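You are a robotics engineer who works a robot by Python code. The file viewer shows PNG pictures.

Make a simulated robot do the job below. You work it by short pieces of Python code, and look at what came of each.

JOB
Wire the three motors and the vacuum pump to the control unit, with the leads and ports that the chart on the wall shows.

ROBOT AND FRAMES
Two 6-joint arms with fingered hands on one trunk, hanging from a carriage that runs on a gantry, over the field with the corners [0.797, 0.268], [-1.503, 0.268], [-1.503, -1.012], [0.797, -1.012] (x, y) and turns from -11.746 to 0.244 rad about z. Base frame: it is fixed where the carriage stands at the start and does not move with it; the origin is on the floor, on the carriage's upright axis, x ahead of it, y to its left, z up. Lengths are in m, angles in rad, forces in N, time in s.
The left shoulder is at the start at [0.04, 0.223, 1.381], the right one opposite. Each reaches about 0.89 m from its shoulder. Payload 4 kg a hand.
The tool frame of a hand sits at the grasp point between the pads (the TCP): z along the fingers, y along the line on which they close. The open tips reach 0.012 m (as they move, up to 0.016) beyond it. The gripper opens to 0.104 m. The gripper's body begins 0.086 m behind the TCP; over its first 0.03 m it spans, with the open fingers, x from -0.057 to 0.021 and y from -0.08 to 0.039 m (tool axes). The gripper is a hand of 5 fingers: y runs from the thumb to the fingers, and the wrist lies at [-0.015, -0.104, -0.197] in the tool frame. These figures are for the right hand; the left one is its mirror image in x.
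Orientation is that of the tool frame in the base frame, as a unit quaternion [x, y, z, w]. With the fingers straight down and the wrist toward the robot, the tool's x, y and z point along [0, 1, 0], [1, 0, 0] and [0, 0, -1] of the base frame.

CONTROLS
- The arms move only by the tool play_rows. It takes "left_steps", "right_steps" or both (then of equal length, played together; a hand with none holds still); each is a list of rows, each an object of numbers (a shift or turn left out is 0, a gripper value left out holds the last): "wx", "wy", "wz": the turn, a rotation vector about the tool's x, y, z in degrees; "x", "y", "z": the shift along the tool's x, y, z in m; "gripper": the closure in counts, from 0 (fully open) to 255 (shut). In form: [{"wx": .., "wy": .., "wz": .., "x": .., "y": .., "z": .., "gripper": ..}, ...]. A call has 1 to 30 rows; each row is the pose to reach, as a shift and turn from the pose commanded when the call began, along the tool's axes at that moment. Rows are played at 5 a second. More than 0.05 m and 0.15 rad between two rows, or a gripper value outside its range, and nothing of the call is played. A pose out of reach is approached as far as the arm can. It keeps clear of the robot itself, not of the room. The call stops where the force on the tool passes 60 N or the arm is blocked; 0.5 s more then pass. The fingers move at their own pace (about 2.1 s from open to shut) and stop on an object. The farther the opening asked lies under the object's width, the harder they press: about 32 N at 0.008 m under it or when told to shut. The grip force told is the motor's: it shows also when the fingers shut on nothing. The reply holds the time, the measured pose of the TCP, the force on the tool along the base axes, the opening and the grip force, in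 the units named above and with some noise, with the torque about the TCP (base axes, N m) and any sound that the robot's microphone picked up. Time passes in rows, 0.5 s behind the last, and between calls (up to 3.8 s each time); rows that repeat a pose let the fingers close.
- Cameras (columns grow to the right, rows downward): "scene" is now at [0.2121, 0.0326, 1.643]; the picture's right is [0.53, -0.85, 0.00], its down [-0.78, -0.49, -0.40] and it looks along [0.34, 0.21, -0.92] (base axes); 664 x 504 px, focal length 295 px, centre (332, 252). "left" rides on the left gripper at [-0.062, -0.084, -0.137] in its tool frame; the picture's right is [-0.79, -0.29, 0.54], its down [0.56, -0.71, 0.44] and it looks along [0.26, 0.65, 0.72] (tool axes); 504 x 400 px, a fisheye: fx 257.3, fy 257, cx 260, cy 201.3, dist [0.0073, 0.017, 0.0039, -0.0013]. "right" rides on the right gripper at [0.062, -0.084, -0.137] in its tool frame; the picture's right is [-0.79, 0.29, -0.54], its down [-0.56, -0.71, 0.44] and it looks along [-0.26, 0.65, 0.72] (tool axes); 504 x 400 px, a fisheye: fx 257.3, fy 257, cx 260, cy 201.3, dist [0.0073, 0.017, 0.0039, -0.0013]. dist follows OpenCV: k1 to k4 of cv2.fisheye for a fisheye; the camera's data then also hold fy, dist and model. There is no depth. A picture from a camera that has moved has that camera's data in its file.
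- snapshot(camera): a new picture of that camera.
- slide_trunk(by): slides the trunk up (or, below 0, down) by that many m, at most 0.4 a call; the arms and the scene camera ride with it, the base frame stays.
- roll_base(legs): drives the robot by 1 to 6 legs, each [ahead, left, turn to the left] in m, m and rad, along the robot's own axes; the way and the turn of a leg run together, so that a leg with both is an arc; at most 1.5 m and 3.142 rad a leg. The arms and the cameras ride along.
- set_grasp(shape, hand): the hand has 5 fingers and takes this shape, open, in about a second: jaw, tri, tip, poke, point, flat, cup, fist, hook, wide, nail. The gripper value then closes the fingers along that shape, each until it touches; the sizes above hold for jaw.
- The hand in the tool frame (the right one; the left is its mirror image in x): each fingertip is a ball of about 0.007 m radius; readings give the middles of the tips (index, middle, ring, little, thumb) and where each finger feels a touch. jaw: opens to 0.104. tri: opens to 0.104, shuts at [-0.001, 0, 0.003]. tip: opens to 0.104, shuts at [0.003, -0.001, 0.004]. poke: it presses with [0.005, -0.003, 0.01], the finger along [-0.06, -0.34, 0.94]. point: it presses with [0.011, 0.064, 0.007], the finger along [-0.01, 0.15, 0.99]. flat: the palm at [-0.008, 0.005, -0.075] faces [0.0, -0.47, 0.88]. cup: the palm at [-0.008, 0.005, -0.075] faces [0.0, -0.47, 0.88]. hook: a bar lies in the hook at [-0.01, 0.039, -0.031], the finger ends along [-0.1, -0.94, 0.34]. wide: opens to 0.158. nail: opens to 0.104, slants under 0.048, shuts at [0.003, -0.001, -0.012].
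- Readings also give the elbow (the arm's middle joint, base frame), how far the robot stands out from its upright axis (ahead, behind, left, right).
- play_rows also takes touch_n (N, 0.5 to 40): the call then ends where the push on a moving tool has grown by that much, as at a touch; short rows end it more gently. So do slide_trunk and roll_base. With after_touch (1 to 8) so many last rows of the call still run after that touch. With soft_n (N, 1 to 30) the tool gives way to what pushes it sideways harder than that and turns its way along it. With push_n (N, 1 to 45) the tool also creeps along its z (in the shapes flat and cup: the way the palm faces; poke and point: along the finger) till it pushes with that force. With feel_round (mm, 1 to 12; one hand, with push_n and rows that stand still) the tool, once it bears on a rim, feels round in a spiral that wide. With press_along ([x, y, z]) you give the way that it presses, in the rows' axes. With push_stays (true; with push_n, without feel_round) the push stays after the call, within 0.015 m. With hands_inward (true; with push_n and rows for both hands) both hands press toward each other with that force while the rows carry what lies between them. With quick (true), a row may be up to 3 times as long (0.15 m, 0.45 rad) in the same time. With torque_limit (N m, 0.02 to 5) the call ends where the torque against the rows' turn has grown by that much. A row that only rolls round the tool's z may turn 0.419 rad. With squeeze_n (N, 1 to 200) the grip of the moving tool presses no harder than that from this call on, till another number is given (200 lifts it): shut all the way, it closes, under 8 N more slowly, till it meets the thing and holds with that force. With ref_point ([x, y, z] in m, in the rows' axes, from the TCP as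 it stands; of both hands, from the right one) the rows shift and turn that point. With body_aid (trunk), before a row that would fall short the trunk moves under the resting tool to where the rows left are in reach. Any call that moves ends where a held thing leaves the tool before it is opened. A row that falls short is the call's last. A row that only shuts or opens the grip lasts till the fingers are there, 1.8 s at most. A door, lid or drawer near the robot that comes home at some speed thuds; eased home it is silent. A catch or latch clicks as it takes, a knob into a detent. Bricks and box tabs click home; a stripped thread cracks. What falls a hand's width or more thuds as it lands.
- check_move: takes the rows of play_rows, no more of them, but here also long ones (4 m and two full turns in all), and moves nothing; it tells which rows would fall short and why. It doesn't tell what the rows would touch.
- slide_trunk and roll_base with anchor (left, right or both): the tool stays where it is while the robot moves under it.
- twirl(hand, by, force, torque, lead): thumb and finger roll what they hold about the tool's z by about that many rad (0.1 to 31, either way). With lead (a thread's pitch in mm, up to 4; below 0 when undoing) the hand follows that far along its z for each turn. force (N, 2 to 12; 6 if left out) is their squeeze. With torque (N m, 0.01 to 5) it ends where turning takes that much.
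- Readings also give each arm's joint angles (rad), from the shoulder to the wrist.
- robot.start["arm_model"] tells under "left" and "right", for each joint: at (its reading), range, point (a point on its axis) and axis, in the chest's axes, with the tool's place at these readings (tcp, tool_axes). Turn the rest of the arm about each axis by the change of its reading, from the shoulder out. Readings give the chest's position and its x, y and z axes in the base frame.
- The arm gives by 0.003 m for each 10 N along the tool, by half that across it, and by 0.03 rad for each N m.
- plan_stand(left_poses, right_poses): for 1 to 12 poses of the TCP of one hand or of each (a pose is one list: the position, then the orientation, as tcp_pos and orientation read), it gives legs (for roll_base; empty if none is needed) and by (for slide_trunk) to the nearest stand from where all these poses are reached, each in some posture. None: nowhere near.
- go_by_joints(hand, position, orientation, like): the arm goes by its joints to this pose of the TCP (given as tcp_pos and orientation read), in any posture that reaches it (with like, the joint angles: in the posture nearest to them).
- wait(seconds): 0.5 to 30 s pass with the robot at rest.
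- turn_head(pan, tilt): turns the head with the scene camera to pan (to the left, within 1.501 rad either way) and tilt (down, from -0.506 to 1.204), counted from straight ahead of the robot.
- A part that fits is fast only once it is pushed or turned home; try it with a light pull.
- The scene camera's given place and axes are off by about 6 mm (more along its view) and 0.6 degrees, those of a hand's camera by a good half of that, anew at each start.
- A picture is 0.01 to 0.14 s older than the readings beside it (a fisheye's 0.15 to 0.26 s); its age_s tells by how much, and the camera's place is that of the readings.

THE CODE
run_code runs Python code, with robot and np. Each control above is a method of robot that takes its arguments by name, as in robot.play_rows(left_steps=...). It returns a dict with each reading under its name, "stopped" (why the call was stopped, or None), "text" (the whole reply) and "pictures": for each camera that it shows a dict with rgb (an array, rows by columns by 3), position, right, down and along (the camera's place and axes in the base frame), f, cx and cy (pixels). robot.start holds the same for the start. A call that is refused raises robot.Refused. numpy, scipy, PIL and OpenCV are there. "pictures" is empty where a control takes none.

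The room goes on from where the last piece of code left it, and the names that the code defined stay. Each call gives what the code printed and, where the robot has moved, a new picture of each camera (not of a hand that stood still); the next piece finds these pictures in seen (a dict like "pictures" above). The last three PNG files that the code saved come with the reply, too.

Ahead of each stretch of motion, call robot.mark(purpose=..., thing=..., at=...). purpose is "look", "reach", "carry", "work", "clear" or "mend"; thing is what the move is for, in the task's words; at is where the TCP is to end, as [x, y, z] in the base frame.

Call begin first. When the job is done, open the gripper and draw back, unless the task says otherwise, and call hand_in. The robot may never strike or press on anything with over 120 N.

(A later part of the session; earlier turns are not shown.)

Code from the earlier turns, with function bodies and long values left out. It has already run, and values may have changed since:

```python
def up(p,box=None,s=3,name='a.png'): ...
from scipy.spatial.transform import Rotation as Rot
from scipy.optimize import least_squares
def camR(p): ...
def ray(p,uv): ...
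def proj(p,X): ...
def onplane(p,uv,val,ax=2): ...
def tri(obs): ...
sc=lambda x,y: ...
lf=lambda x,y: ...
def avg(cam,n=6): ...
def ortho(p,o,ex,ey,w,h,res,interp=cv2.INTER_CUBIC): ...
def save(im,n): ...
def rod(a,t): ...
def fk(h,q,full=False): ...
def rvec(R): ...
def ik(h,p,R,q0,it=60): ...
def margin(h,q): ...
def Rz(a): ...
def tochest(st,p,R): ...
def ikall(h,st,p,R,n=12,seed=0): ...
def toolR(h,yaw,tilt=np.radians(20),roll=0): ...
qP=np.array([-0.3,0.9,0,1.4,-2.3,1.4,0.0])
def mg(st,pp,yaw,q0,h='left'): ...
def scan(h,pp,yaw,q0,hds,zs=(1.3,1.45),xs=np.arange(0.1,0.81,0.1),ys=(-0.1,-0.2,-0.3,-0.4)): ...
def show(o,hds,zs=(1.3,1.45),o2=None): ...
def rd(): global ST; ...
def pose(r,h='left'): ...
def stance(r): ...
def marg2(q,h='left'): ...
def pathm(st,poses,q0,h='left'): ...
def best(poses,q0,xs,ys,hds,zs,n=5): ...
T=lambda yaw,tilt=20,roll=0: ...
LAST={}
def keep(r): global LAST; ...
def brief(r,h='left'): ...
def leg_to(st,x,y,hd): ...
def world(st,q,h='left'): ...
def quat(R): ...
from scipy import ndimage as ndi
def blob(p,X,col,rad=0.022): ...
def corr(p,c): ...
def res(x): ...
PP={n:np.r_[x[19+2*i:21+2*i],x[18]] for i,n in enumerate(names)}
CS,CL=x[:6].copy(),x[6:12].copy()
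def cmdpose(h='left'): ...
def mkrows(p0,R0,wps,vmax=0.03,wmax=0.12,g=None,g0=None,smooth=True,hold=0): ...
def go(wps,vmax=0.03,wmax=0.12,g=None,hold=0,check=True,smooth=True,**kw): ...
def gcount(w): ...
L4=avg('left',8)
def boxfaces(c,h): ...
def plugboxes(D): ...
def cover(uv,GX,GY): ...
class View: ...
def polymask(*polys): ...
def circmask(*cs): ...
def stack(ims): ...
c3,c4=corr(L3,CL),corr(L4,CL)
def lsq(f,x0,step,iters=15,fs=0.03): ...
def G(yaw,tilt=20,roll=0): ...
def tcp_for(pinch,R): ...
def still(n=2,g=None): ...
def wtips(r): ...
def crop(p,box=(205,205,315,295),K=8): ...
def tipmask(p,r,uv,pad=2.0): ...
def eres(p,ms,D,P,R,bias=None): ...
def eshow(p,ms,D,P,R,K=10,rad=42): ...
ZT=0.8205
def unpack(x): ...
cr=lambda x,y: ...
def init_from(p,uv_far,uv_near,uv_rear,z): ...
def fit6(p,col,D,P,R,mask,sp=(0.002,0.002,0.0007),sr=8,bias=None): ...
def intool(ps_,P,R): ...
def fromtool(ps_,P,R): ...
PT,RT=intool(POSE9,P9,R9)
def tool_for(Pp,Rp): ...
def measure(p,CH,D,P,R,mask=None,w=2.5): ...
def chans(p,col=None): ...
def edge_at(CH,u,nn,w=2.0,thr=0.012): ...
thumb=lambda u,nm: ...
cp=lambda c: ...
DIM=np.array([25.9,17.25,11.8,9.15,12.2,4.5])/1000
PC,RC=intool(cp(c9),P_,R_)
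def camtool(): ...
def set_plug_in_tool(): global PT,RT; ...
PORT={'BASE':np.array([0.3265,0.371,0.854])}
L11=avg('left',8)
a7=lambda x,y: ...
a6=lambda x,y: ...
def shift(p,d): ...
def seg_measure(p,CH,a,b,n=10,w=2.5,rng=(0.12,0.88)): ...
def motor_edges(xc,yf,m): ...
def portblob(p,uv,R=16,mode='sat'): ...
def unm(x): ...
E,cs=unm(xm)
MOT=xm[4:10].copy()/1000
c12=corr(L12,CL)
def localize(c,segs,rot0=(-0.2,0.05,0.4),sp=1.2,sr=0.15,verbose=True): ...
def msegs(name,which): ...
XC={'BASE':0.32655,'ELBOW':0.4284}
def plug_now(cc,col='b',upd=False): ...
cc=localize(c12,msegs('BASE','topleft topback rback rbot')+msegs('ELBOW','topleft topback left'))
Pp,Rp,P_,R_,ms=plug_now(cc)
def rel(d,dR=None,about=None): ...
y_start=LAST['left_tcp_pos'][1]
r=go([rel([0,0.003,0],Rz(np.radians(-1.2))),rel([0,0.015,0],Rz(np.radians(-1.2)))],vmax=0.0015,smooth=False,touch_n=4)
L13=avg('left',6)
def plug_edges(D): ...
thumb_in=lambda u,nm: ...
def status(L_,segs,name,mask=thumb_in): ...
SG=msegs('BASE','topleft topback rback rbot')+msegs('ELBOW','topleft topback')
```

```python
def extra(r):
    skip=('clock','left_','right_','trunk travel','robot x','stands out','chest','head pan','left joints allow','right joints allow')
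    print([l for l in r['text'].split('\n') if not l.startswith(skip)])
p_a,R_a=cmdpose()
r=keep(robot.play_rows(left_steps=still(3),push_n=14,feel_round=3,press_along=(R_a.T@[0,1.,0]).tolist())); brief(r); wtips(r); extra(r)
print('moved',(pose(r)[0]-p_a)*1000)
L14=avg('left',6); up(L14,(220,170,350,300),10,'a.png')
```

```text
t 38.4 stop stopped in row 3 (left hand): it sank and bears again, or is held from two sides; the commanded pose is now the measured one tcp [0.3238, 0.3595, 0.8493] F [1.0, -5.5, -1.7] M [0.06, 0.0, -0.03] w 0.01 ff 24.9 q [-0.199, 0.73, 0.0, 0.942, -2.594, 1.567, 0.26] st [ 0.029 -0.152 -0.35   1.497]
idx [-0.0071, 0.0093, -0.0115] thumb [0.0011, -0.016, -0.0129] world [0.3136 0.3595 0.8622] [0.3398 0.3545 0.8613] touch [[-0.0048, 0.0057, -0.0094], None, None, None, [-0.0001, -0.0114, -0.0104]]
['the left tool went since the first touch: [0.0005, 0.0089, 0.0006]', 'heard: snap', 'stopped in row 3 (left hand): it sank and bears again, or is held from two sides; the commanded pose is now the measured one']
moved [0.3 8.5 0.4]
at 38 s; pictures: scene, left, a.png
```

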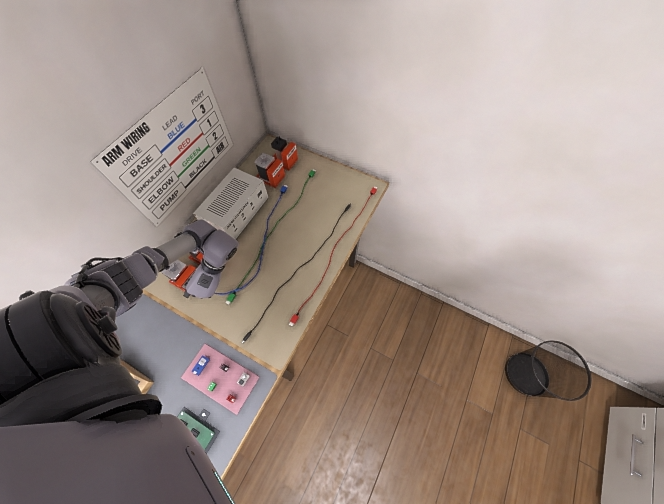

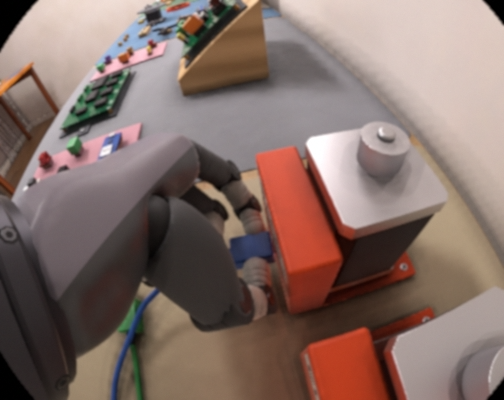

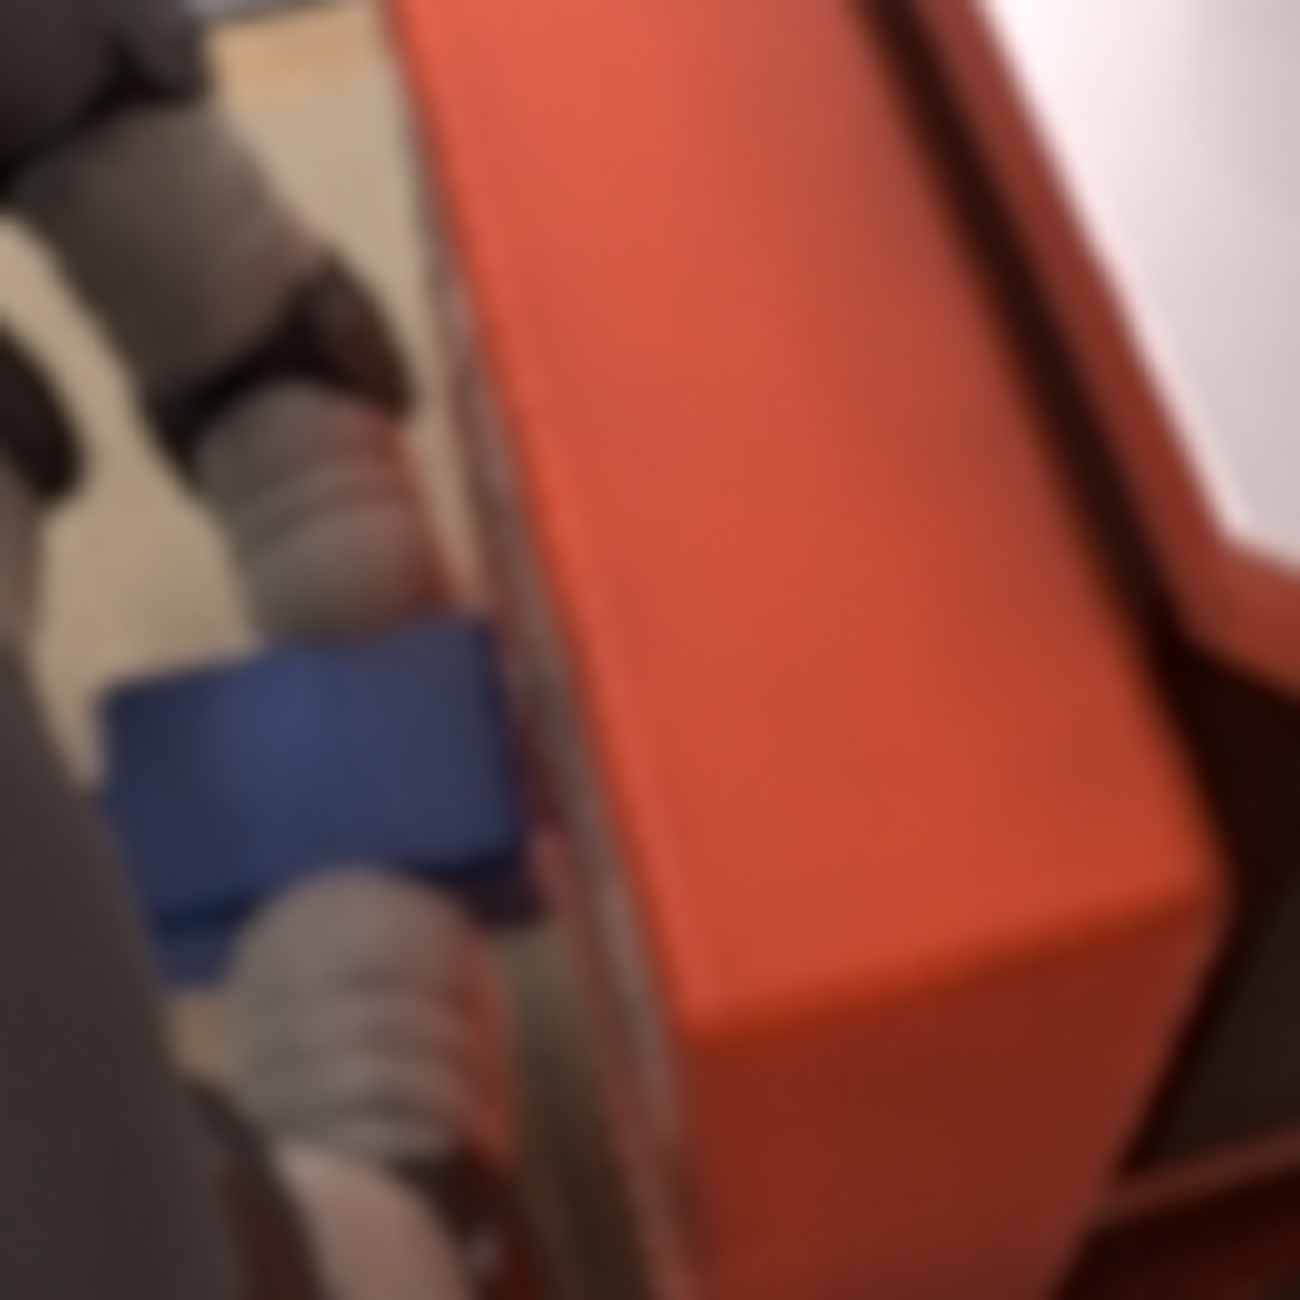

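```python
print(Rot.from_matrix(pose(r)[1]@R_a.T).as_rotvec()*57.3)
p_a,R_a=cmdpose()
r=keep(robot.play_rows(left_steps=still(4),push_n=3,press_along=(R_a.T@[0,-1.,0]).tolist())); brief(r); wtips(r); extra(r)
print('moved',(pose(r)[0]-p_a)*1000)
L15=avg('left',6); up(L15,(220,170,350,300),10,'a.png')
```

```text
[ 6.1627 -2.6343 -1.2924]
t 39.3 stop None tcp [0.3251, 0.3573, 0.8485] F [2.5, 3.2, -2.6] M [-0.13, 0.04, -0.04] w 0.0096 ff 24.9 q [-0.197, 0.724, 0.0, 0.949, -2.602, 1.574, 0.267] st [ 0.029 -0.151 -0.35   1.497]
idx [-0.0071, 0.0093, -0.0115] thumb [-0.0008, -0.0171, -0.0127] world [0.3149 0.3573 0.8614] [0.3419 0.3541 0.8612] touch [[-0.0057, 0.0063, -0.0104], None, None, None, [-0.0018, -0.0124, -0.0112]]
[]
moved [ 1.3 -2.2 -0.8]
at 39 s; pictures: scene, a.png
```

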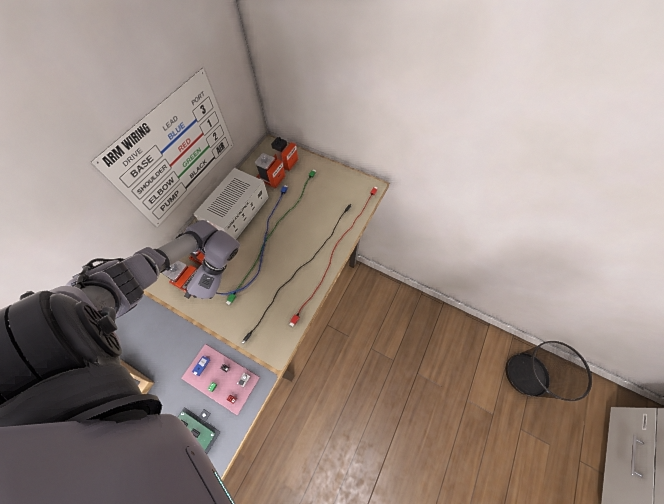

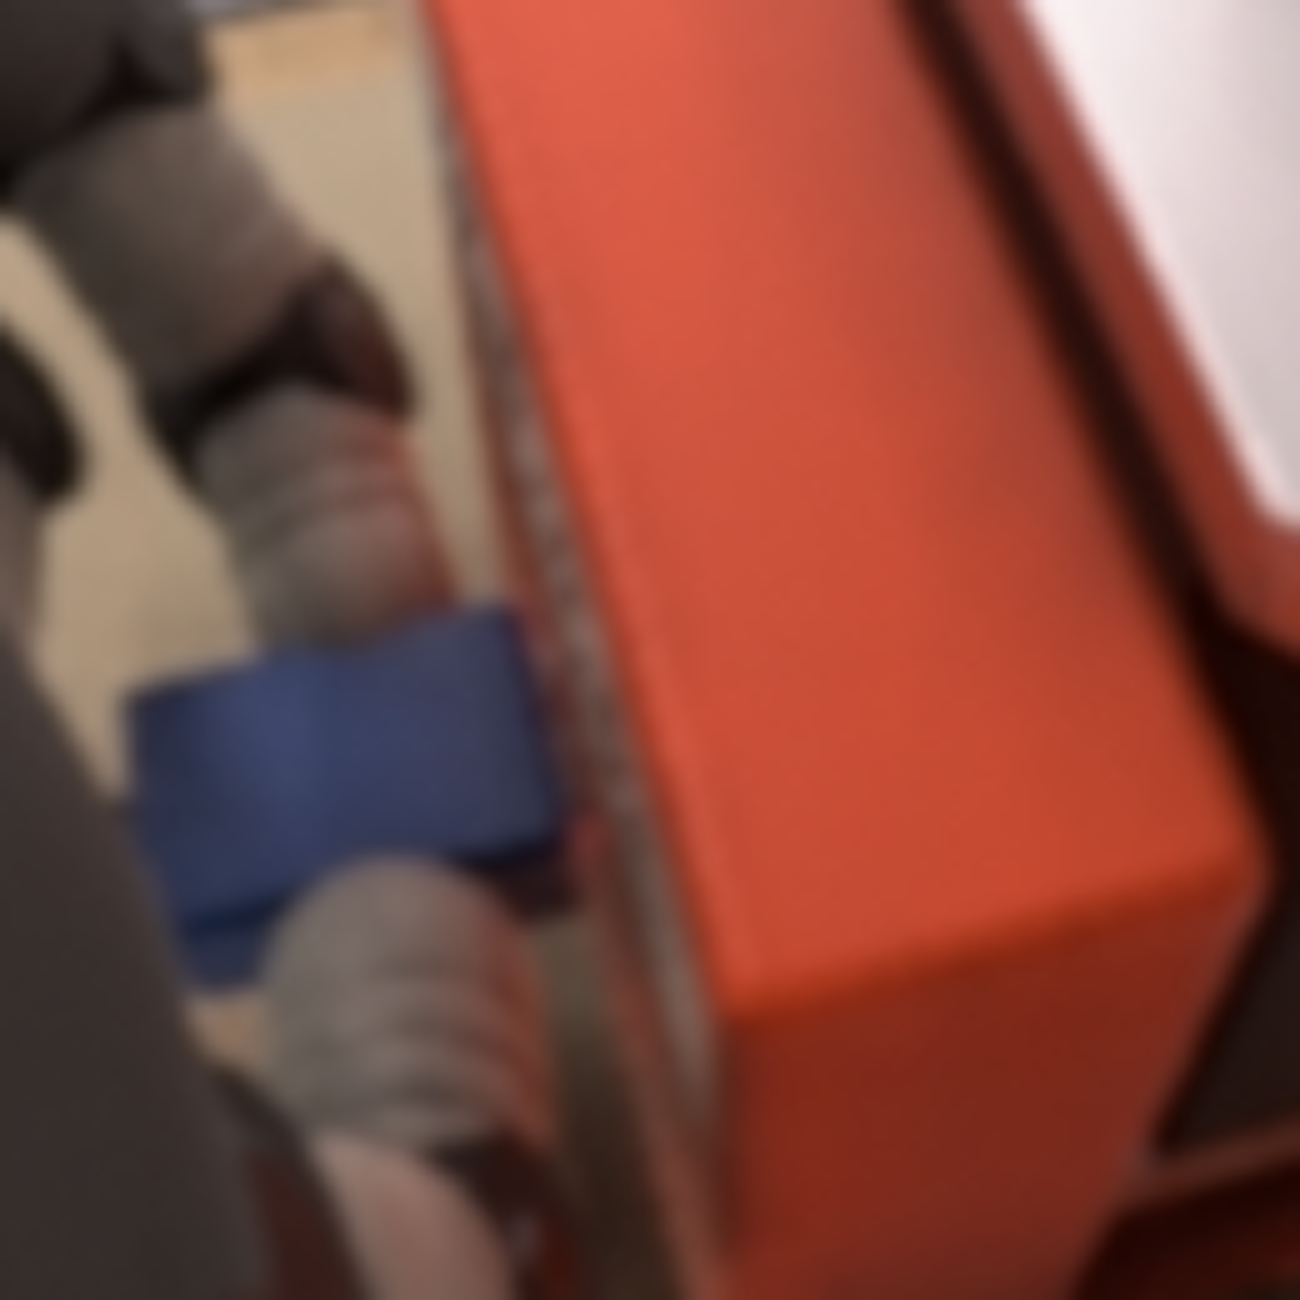

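```python
p_a,R_a=cmdpose()
robot.mark(purpose="clear",thing="blue lead",at=(p_a+[0.02,-0.05,0.07]).tolist())
rows,poses=mkrows(p_a,R_a,[(p_a+[0,-0.006,0.022],R_a),(p_a+[0.02,-0.05,0.07],Rz(np.radians(15))@R_a)],vmax=0.02,g=gcount(0.032))
r=keep(robot.play_rows(left_steps=still(1,gcount(0.032))+rows)); brief(r); extra(r)
L16=avg('left',6); A16=avg('scene',4); up(L16,None,3,'a.png'); up(A16,(130,140,400,360),5,'b.png')
```

```text
t 43.0 stop None tcp [0.3441, 0.3045, 0.9192] F [0.6, 0.0, -0.4] M [0.02, 0.0, 0.04] w 0.034 ff 0.0 q [-0.218, 0.815, 0.0, 1.168, -2.335, 1.806, 0.583] st [ 0.029 -0.152 -0.35   1.497]
[]
at 43 s; pictures: scene, left, a.png, b.png
```

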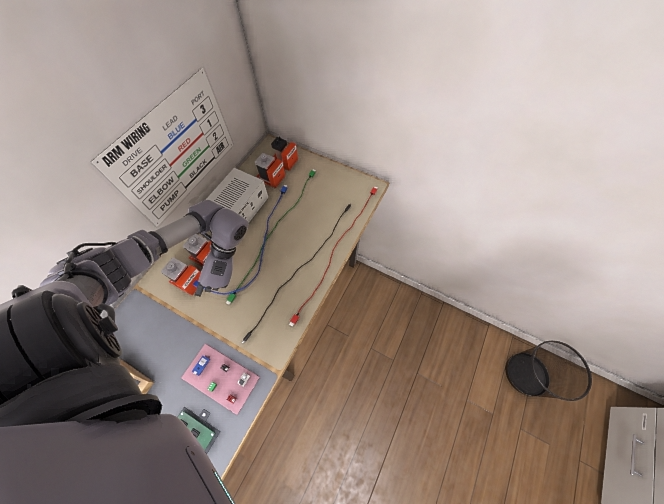

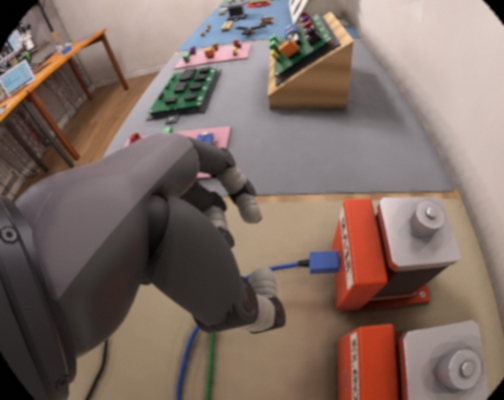

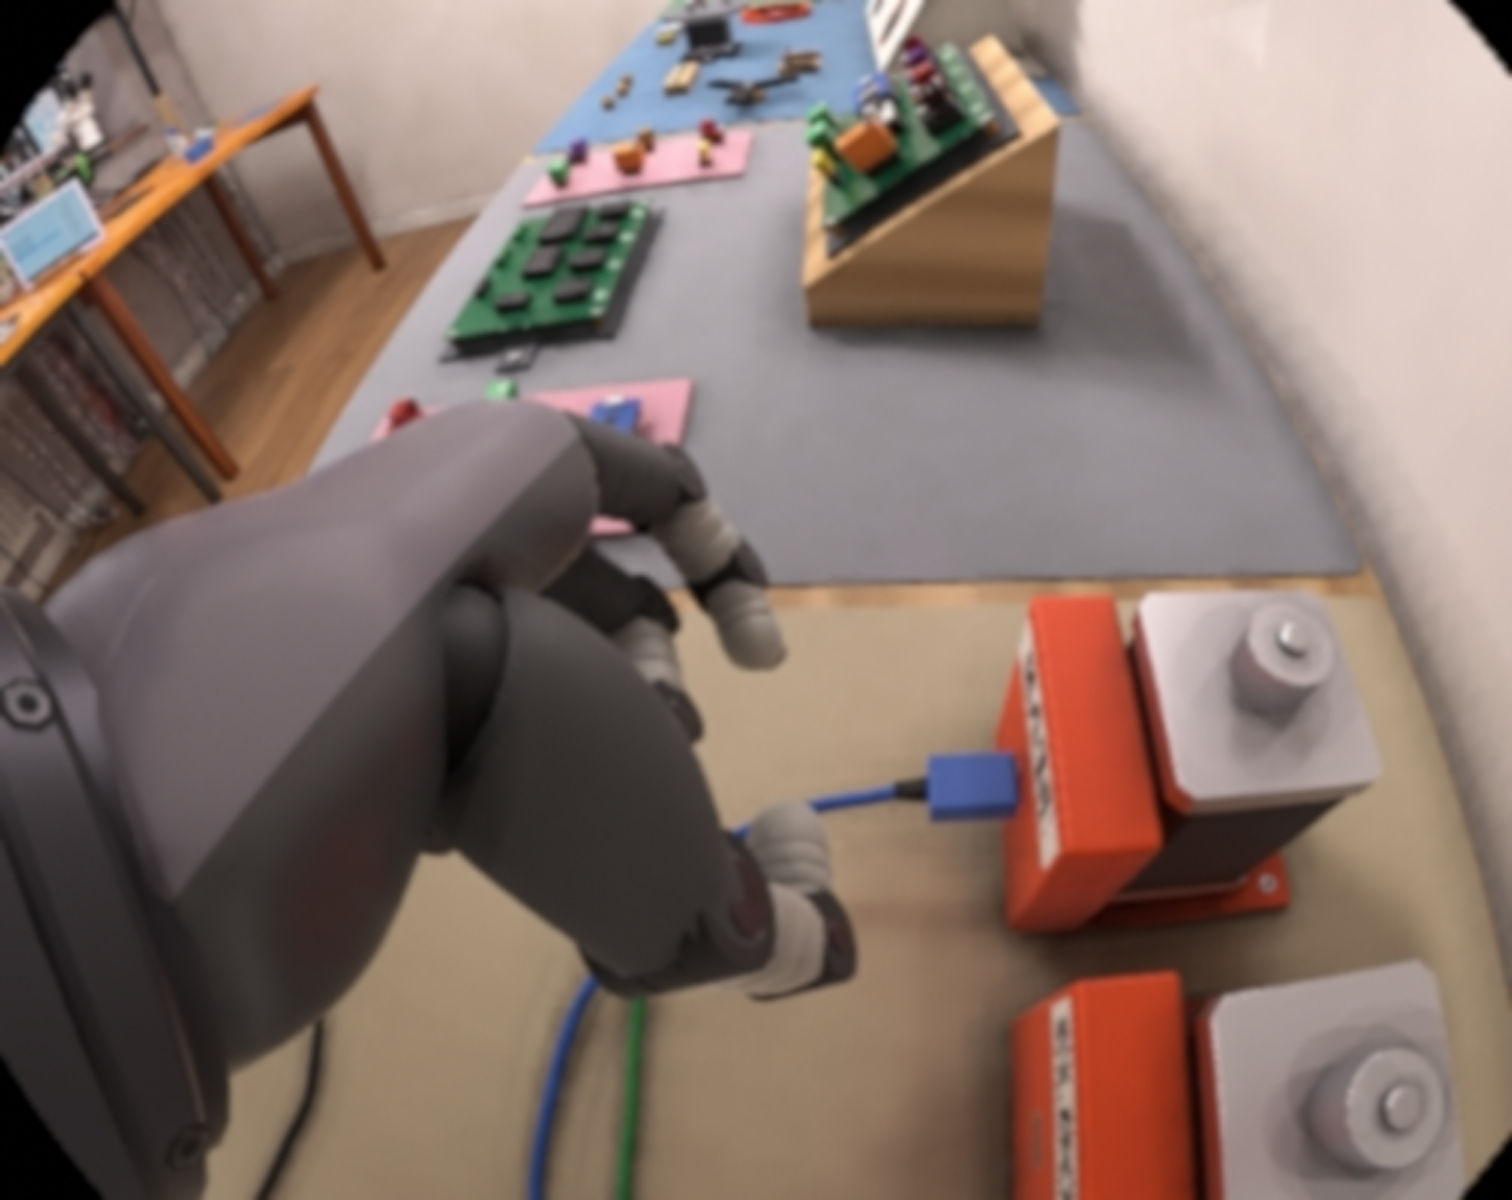

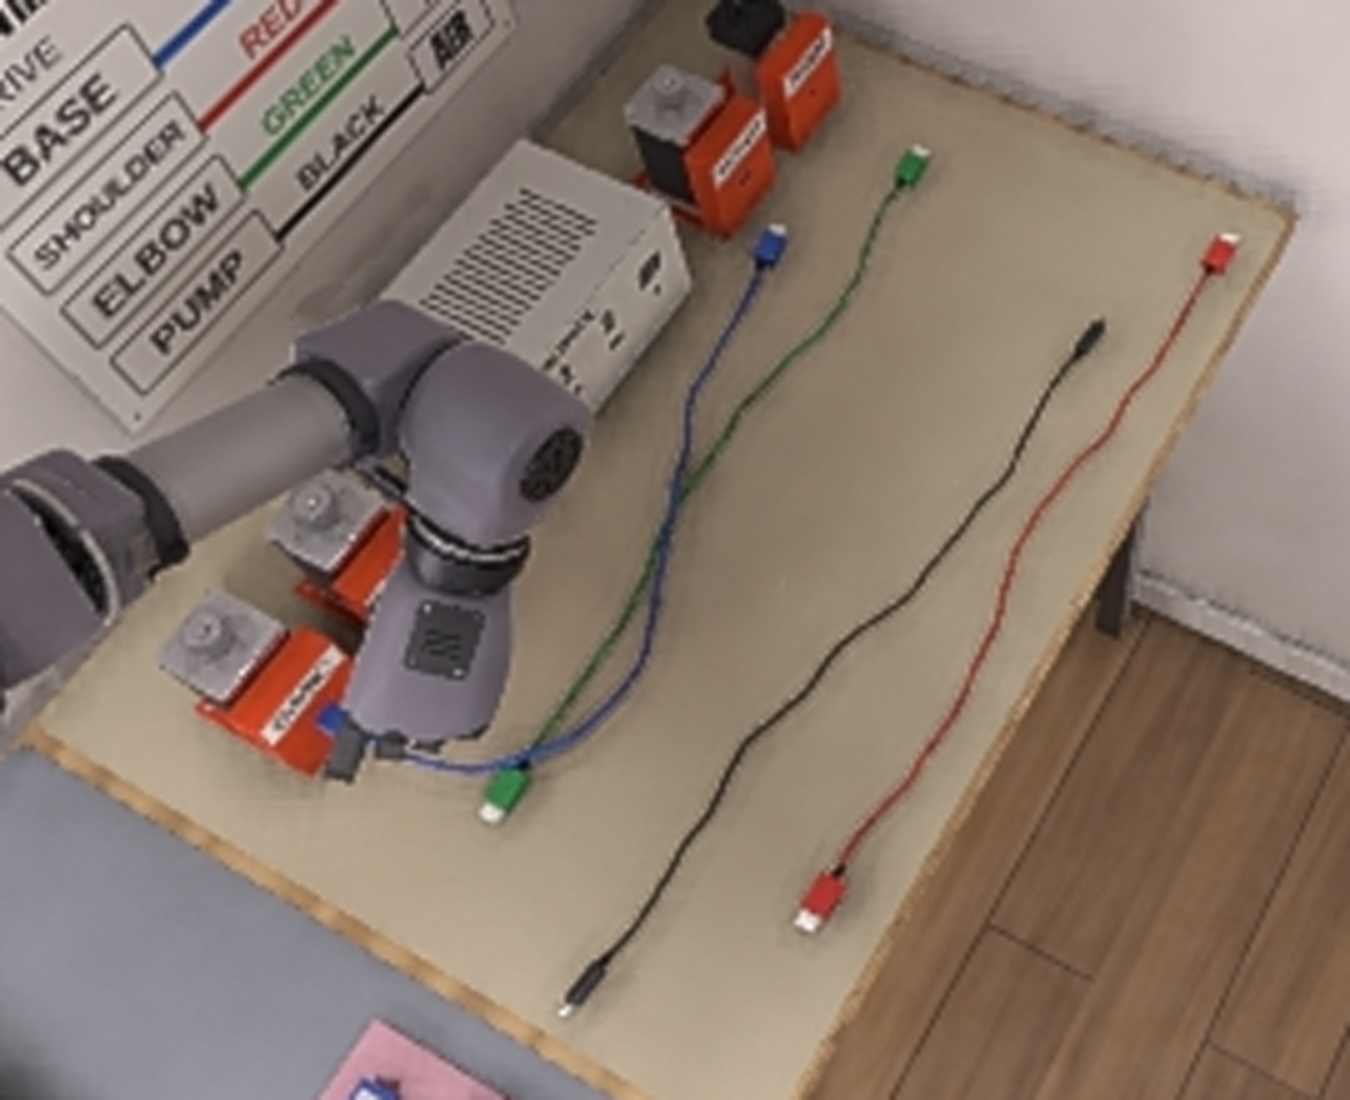

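```python
def cable_px(p,col,box):
    x0,y0,x1,y1=box; im=p['rgb'][y0:y1,x0:x1].astype(float); r_,g_,b_=im[...,0],im[...,1],im[...,2]
    s_={'b':b_-r_,'g':g_-r_,'r':r_-g_-40}[col]; return s_
cA=corr(A16,CS); c15=corr(L15,CL); c16=corr(L16,CL)
s5=lambda x,y:np.array([(x+.5)/5-.5+130,(y+.5)/5-.5+140])
pts=[s5(*a) for a in ((410,757),(440,766),(470,769),(500,765),(530,756),(570,740),(610,708),(640,670),(652,630))]
B15=ndi.gaussian_filter(cable_px(c15,'b',(0,0,504,400)),0.7); B16=ndi.gaussian_filter(cable_px(c16,'b',(0,0,504,400)),0.7)
for u in pts:
    zs=np.arange(0.818,0.865,0.0005); X=np.array([onplane(cA,u,z) for z in zs]); o=[]
    for c_,B in ((c15,B15),(c16,B16)):
        uv=proj(c_,X); v=ndi.map_coordinates(B,[uv[:,1],uv[:,0]],order=1,cval=-99); i=np.argmax(v); o.append((X[i].round(3),round(v[i])))
    print(o)
print('green near',tri([(cA,blob(A16,PP['gn'],'g')),(corr(L11,CL),(176,313))]))
print('blue far',onplane(cA,blob(A16,PP['bf'],'b'),0.829))
up(L15,(80,260,220,400),8,'a.png')
```

```text
[(array([0.329, 0.299, 0.863]), -7), (array([0.33 , 0.305, 0.853]), 44)]
[(array([0.335, 0.285, 0.851]), -8), (array([0.335, 0.288, 0.844]), -17)]
[(array([0.343, 0.269, 0.846]), 54), (array([0.341, 0.264, 0.858]), -7)]
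[(array([0.355, 0.257, 0.84 ]), 66), (array([0.357, 0.267, 0.82 ]), -7)]
[(array([0.369, 0.246, 0.835]), 51), (array([0.366, 0.236, 0.857]), -7)]
[(array([0.392, 0.232, 0.83 ]), 57), (array([0.391, 0.231, 0.831]), 48)]
[(array([0.425, 0.227, 0.818]), -99), (array([0.423, 0.223, 0.826]), 55)]
[(array([0.457, 0.224, 0.818]), -99), (array([0.455, 0.221, 0.826]), 47)]
[(array([0.486, 0.234, 0.818]), -99), (array([0.486, 0.234, 0.818]), -99)]
green near (array([0.3485, 0.2493, 0.8278]), [0.72, 2.88])
blue far [0.7981 0.3341 0.829 ]
at 43 s; pictures: a.png
```

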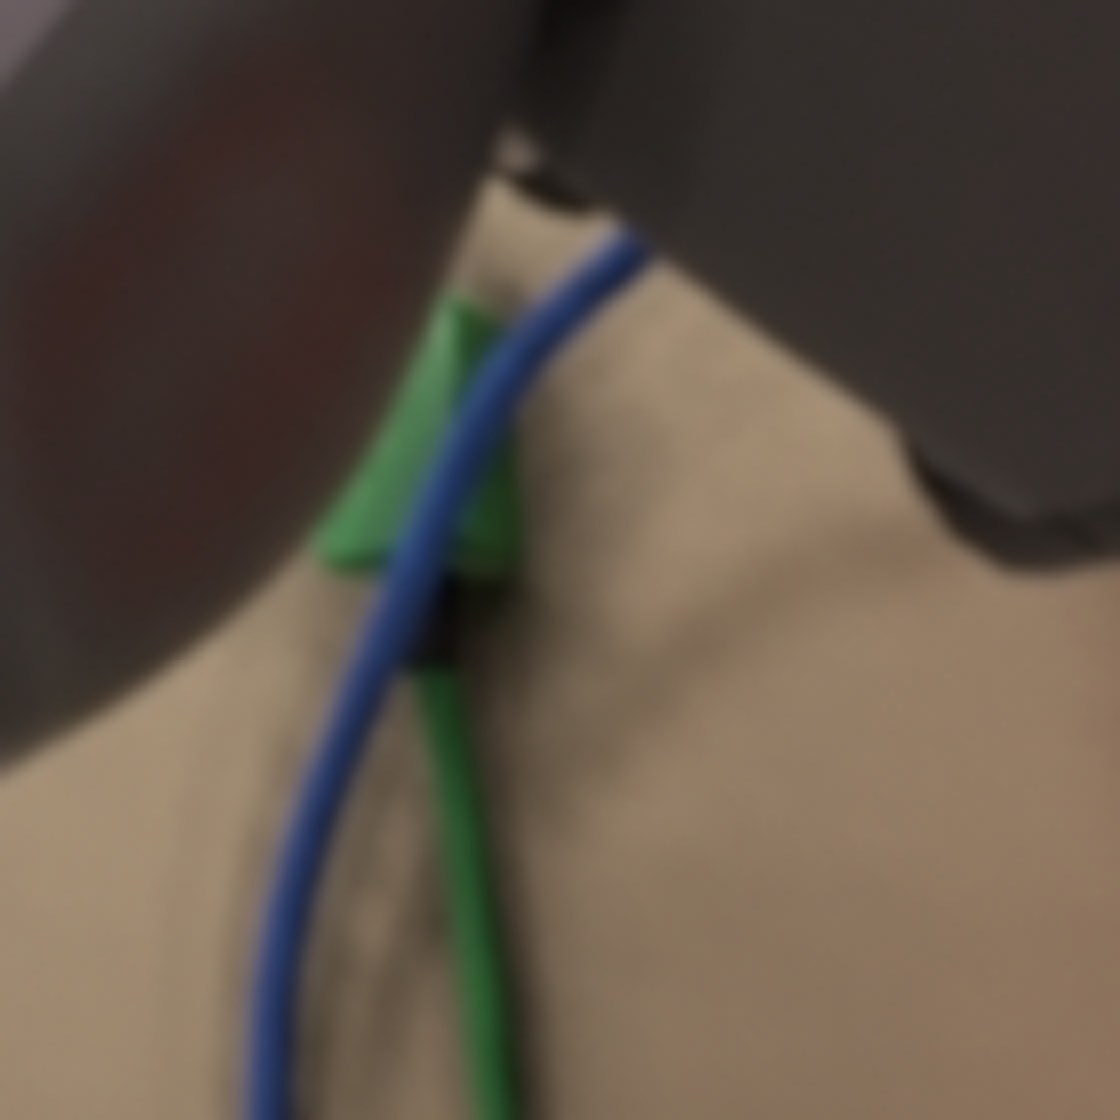

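```python
def fit_flat(c,P0_,yaw,mask=None,D=None,use=('far','rear','root','tip','mfar','near','mnear')):
    """plug lying flat: silhouette of the top face only (edges whose side faces are hidden) plus colour edges"""
    D=DIM if D is None else D; CH=chans(c); Lb,Wb,Hb,Lm,Wm,Hm=D; w,h,m,k=Wb/2,Hb/2,Wm/2,Hm/2
    x=np.r_[P0_[0]*1000,P0_[1]*1000,yaw]; un=lambda x:(np.array([x[0]/1000,x[1]/1000,ZT+h]),Rz(np.radians(x[2])))
    for it in range(5):
        P,R=un(x); cam=R.T@(c['position']-P)
        zf=lambda vis:-h if vis else h
        segs=[((-Lb,w,zf(cam[1]>w)),(0,w,zf(cam[1]>w))),((-Lb,-w,zf(cam[1]<-w)),(0,-w,zf(cam[1]<-w))),((0,-m,k),(0,m,k)) if cam[0]>0 else ((0,-m,h),(0,m,h)),((Lm,-m,k),(Lm,m,k))]
        if cam[0]>-Lb: segs.append(((-Lb,-w,h),(-Lb,w,h)))
        MM=[(np.array(a),np.array(b),[q for q in seg_measure(c,CH,P+R@a,P+R@b,8,3.5 if it<3 else 2) if mask is None or not mask(q[1])]) for a,b in segs]; x00=x.copy()
        def f(x):
            P,R=un(x); return np.r_[[(u-proj(c,P+R@(a+(b-a)*s_)))@nn for a,b,ms in MM for s_,u,nn in ms],(x-x00)*0.05]
        x=least_squares(f,x,loss='soft_l1',f_scale=0.3).x
    P,R=un(x); return P,x[2],eshow(c,[(0,0,q[1]) for a,b,ms in MM for q in ms],D,P,R,K=8,rad=34)
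Pg,yg,im1=fit_flat(cs[0],(0.332,0.2485),183); print(Pg,yg)
Pg2,yg2,im2=fit_flat(c3,(0.3305,0.2475),183); print(Pg2,yg2)
save(np.concatenate([im1,im2],1),'a.png')
ct=camtool(); fake=dict(L4); fake['position']=ct[0]; fake['right'],fake['down'],fake['along']=ct[1].T
print('middle DIP in tool',onplane(fake,(222,234),0.0097,0))
Rg=G(183.5); gp=lambda x,y,z,R=Rg:(tcp_for((x,y,z),R),R)
path=[gp(0.31,0.247,0.875),gp(0.312,0.247,0.842),gp(0.3435,0.2493,0.828),gp(0.315,0.21,0.845),tool_for((0.37,0.23,0.90),Rz(np.radians(130))),tool_for((0.428,0.28,0.88),Rz(np.pi/2)),tool_for((0.428,0.368,0.858),Rz(np.pi/2))]
print(pathm(stance(LAST),path,np.array(LAST['left_joint angles'])))
o=best(path,qP,np.arange(0.03,0.25,0.03),np.arange(-0.24,-0.09,0.03),(-0.35,),(1.497,),5)
```

```text
[0.3328 0.2449 0.8264] 184.59447186378267
[0.3312 0.245  0.8264] 184.88315142227881
middle DIP in tool [ 0.0097  0.0108 -0.0277]
(-1, [array([-0.444 ,  0.7711,  0.    ,  0.8819, -1.345 ,  1.2219,  1.1945]), array([-0.3052,  0.6981,  0.    ,  0.6713, -1.427 ,  1.2545,  1.0855]), array([-0.0873,  0.6675,  0.    ,  0.3945, -1.5302,  1.3079,  0.9783]), array([-0.3483,  0.6767,  0.    ,  0.826 , -1.4627,  1.2052,  1.2087]), array([-0.0141,  0.6972,  0.    ,  0.8566, -2.1153,  1.7443,  0.8021]), array([ 0.1777,  0.6214,  0.    ,  0.7468, -2.7193,  1.7647,  0.1909])])
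0.29 [ 0.18 -0.18 -0.35  1.5 ] [[-0.86, 0.75, 1.05, -1.1, 1.03, 0.96], [-0.31, 0.79, 0.87, -2.39, 1.5, 0.15]]
0.27 [ 0.18 -0.15 -0.35  1.5 ] [[-0.88, 0.73, 1.15, -1.15, 0.98, 1.04], [-0.32, 0.76, 0.97, -2.4, 1.55, 0.23]]
0.27 [ 0.15 -0.18 -0.35  1.5 ] [[-0.79, 0.77, 1.02, -1.13, 1.07, 1.01], [-0.19, 0.78, 0.78, -2.45, 1.52, 0.1]]
0.26 [ 0.15 -0.15 -0.35  1.5 ] [[-0.81, 0.75, 1.12, -1.18, 1.02, 1.09], [-0.22, 0.75, 0.89, -2.46, 1.57, 0.18]]
0.24 [ 0.18 -0.12 -0.35  1.5 ] [[-0.88, 0.71, 1.23, -1.22, 0.94, 1.13], [-0.33, 0.73, 1.06, -2.43, 1.59, 0.3]]
at 43 s; pictures: a.png
```

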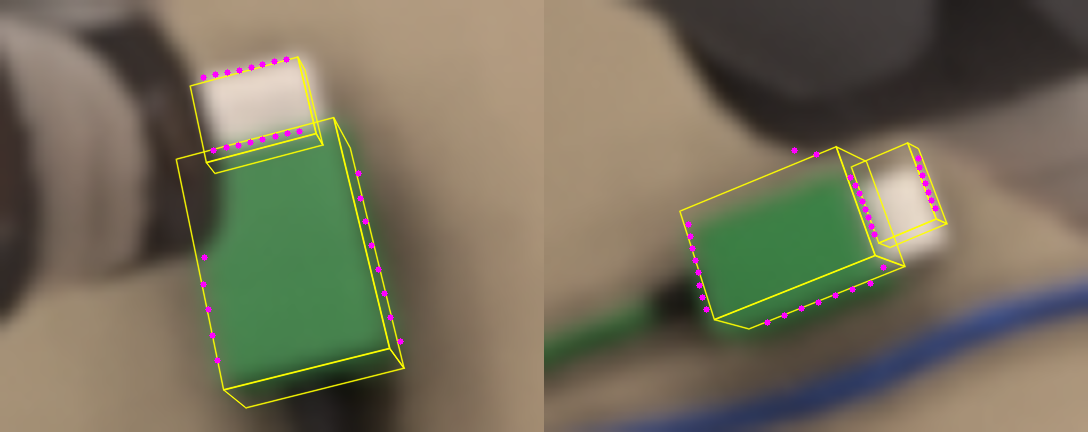

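```python
Rg=G(184.5)
robot.mark(purpose="reach",thing="green lead, near plug",at=tcp_for((0.344,0.2485,0.828),Rg).tolist())
r=keep(robot.roll_base(legs=[leg_to(stance(LAST),0.16,-0.165,-0.35)],anchor='left')); brief(r)
Rm=G(150)
r=go([(tcp_for((0.315,0.262,0.905),Rm),Rm),(tcp_for((0.305,0.246,0.868),Rg),Rg),(tcp_for((0.311,0.246,0.841),Rg),Rg)],g=gcount(0.031)); wtips(r)
L17=avg('left',6); up(L17,(120,150,400,400),5,'a.png')
```

```text
t 46.2 stop None tcp [0.3442, 0.3058, 0.919] F [-0.8, -0.7, -0.5] M [0.02, 0.02, 0.0] w 0.034 ff 0.0 q [-0.679, 0.92, 0.0, 1.443, -2.122, 1.545, 0.761] st [ 0.159 -0.165 -0.35   1.496]
t 49.9 stop None tcp [0.3108, 0.2444, 0.8291] F [0.1, 0.6, -0.4] M [0.02, -0.03, 0.0] w 0.0314 ff 0.1 q [-0.688, 0.674, 0.0, 0.904, -1.215, 1.087, 0.976] st [ 0.159 -0.165 -0.35   1.496]
idx [-0.0078, 0.0218, -0.0121] thumb [-0.0014, -0.0235, -0.0128] world [0.3127 0.2218 0.842 ] [0.3086 0.2673 0.8428] touch None
at 50 s; pictures: scene, right, left, a.png
```

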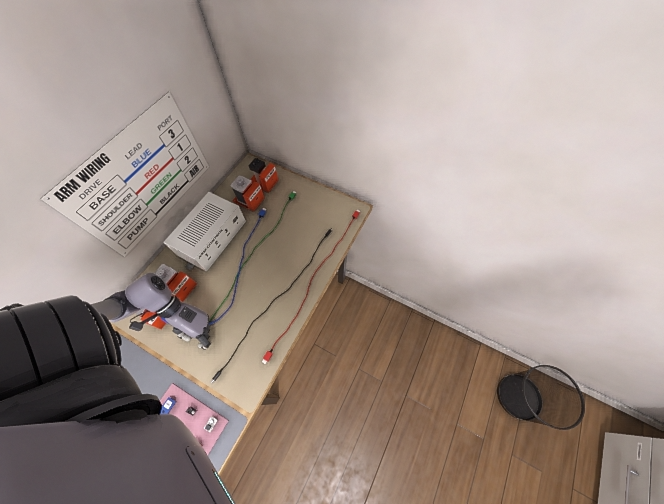

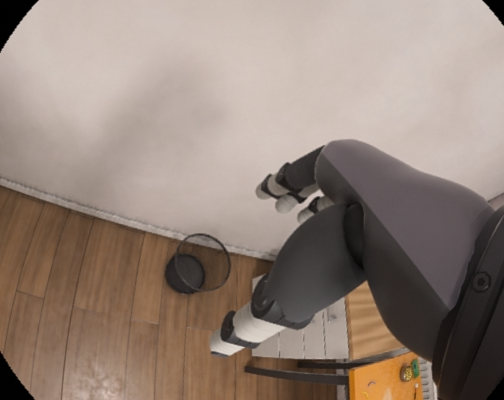

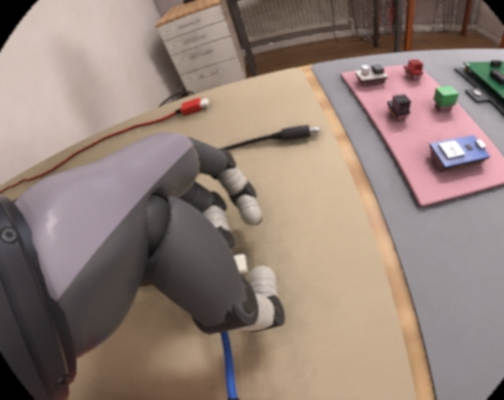

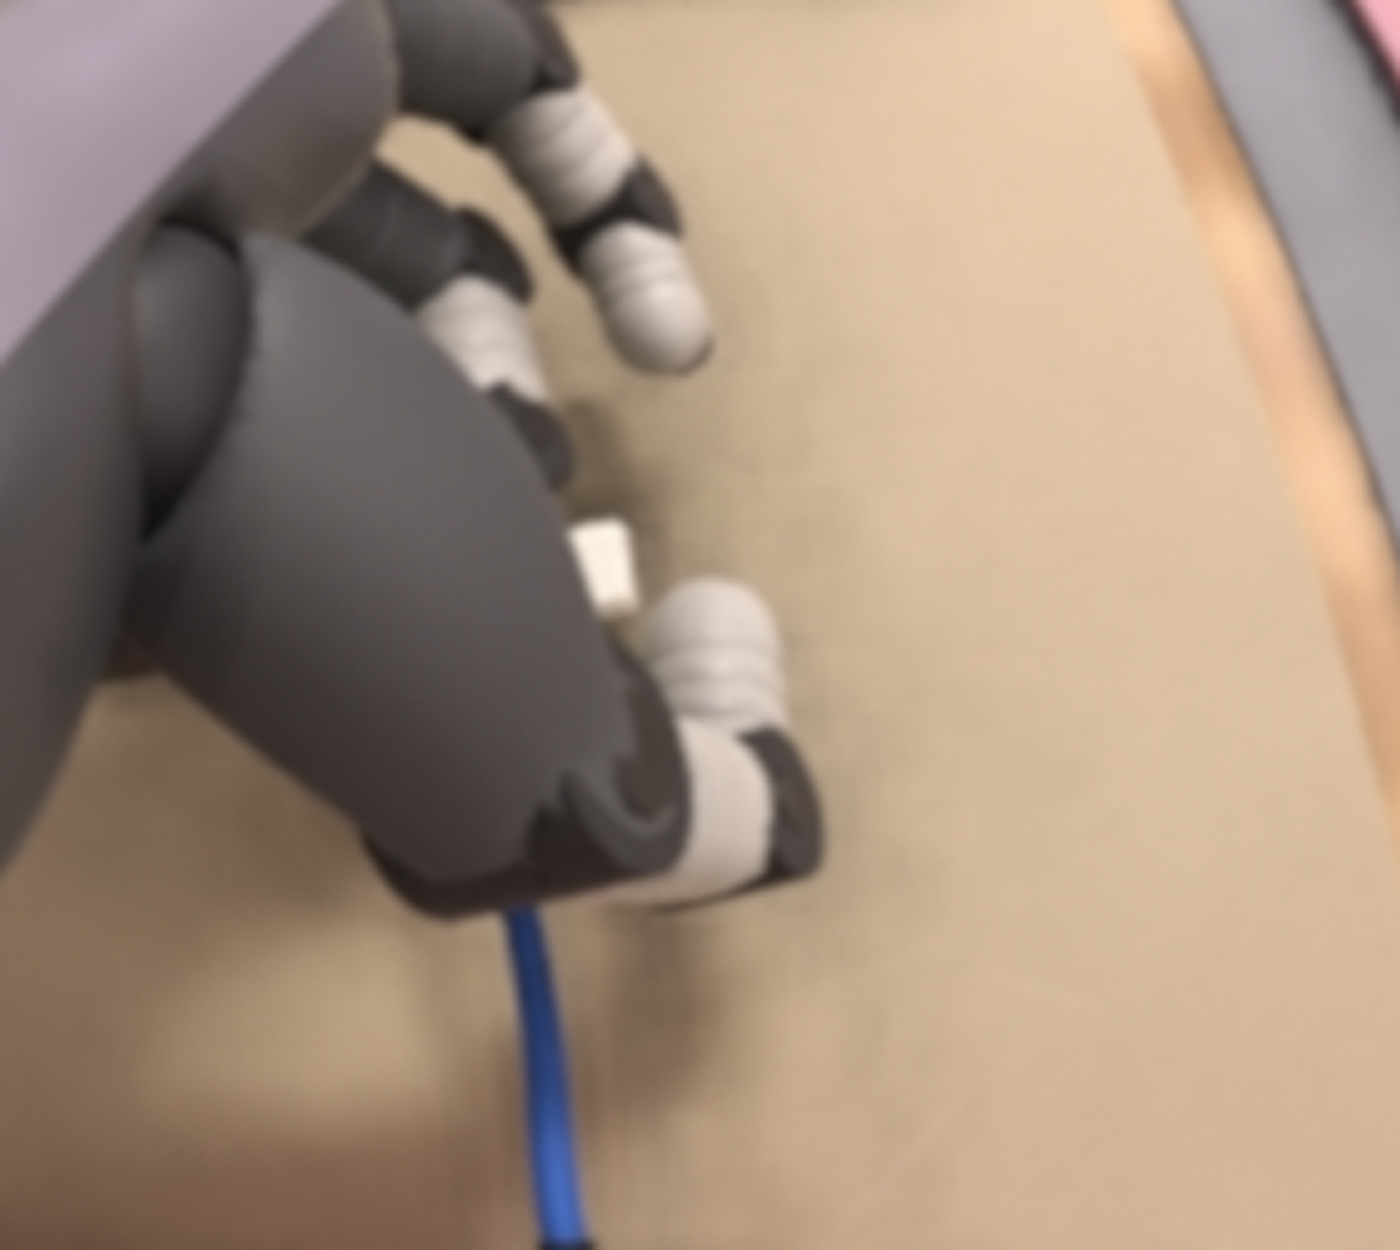

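```python
c17=corr(L17,CL); a5=lambda x,y:np.array([(x+.5)/5-.5+120,(y+.5)/5-.5+150])
t1,t2=onplane(c17,a5(624,520),ZT+0.008),onplane(c17,a5(638,597),ZT+0.008); print(t1,t2)
tipc=(t1+t2)/2; d_=np.array([np.cos(np.radians(184.5)),np.sin(np.radians(184.5)),0]); pin=tipc-d_*(0.0092+0.012); print(pin)
r=go([(tcp_for((pin[0]-0.004,pin[1],0.838),Rg),Rg),(tcp_for((pin[0],pin[1],0.834),Rg),Rg),(tcp_for((pin[0],pin[1],0.823),Rg),Rg)],vmax=0.004,smooth=False,touch_n=2.5); wtips(r)
L18=avg('left',6); up(L18,(180,170,360,380),7,'a.png')
```

```text
[0.323  0.2431 0.8285] [0.3219 0.2544 0.8285]
[0.3436 0.2504 0.8285]
t 52.8 stop stopped in row 12 (left hand): the force on the tool changed by as much as was asked; the commanded pose now lies on the row's line, as far along as the tool got tcp [0.3438, 0.2508, 0.8139] F [-0.7, -0.1, 2.7] M [0.08, -0.05, 0.01] w 0.0315 ff 0.0 q [-0.555, 0.667, 0.0, 0.764, -1.265, 1.143, 0.956] st [ 0.159 -0.165 -0.35   1.496]
idx [-0.0078, 0.0218, -0.0121] thumb [-0.0002, -0.024, -0.0135] world [0.3456 0.2281 0.8267] [0.3428 0.2745 0.828 ] touch [None, None, None, None, [0.0038, -0.0178, -0.0041]]
at 53 s; pictures: scene, left, a.png
```

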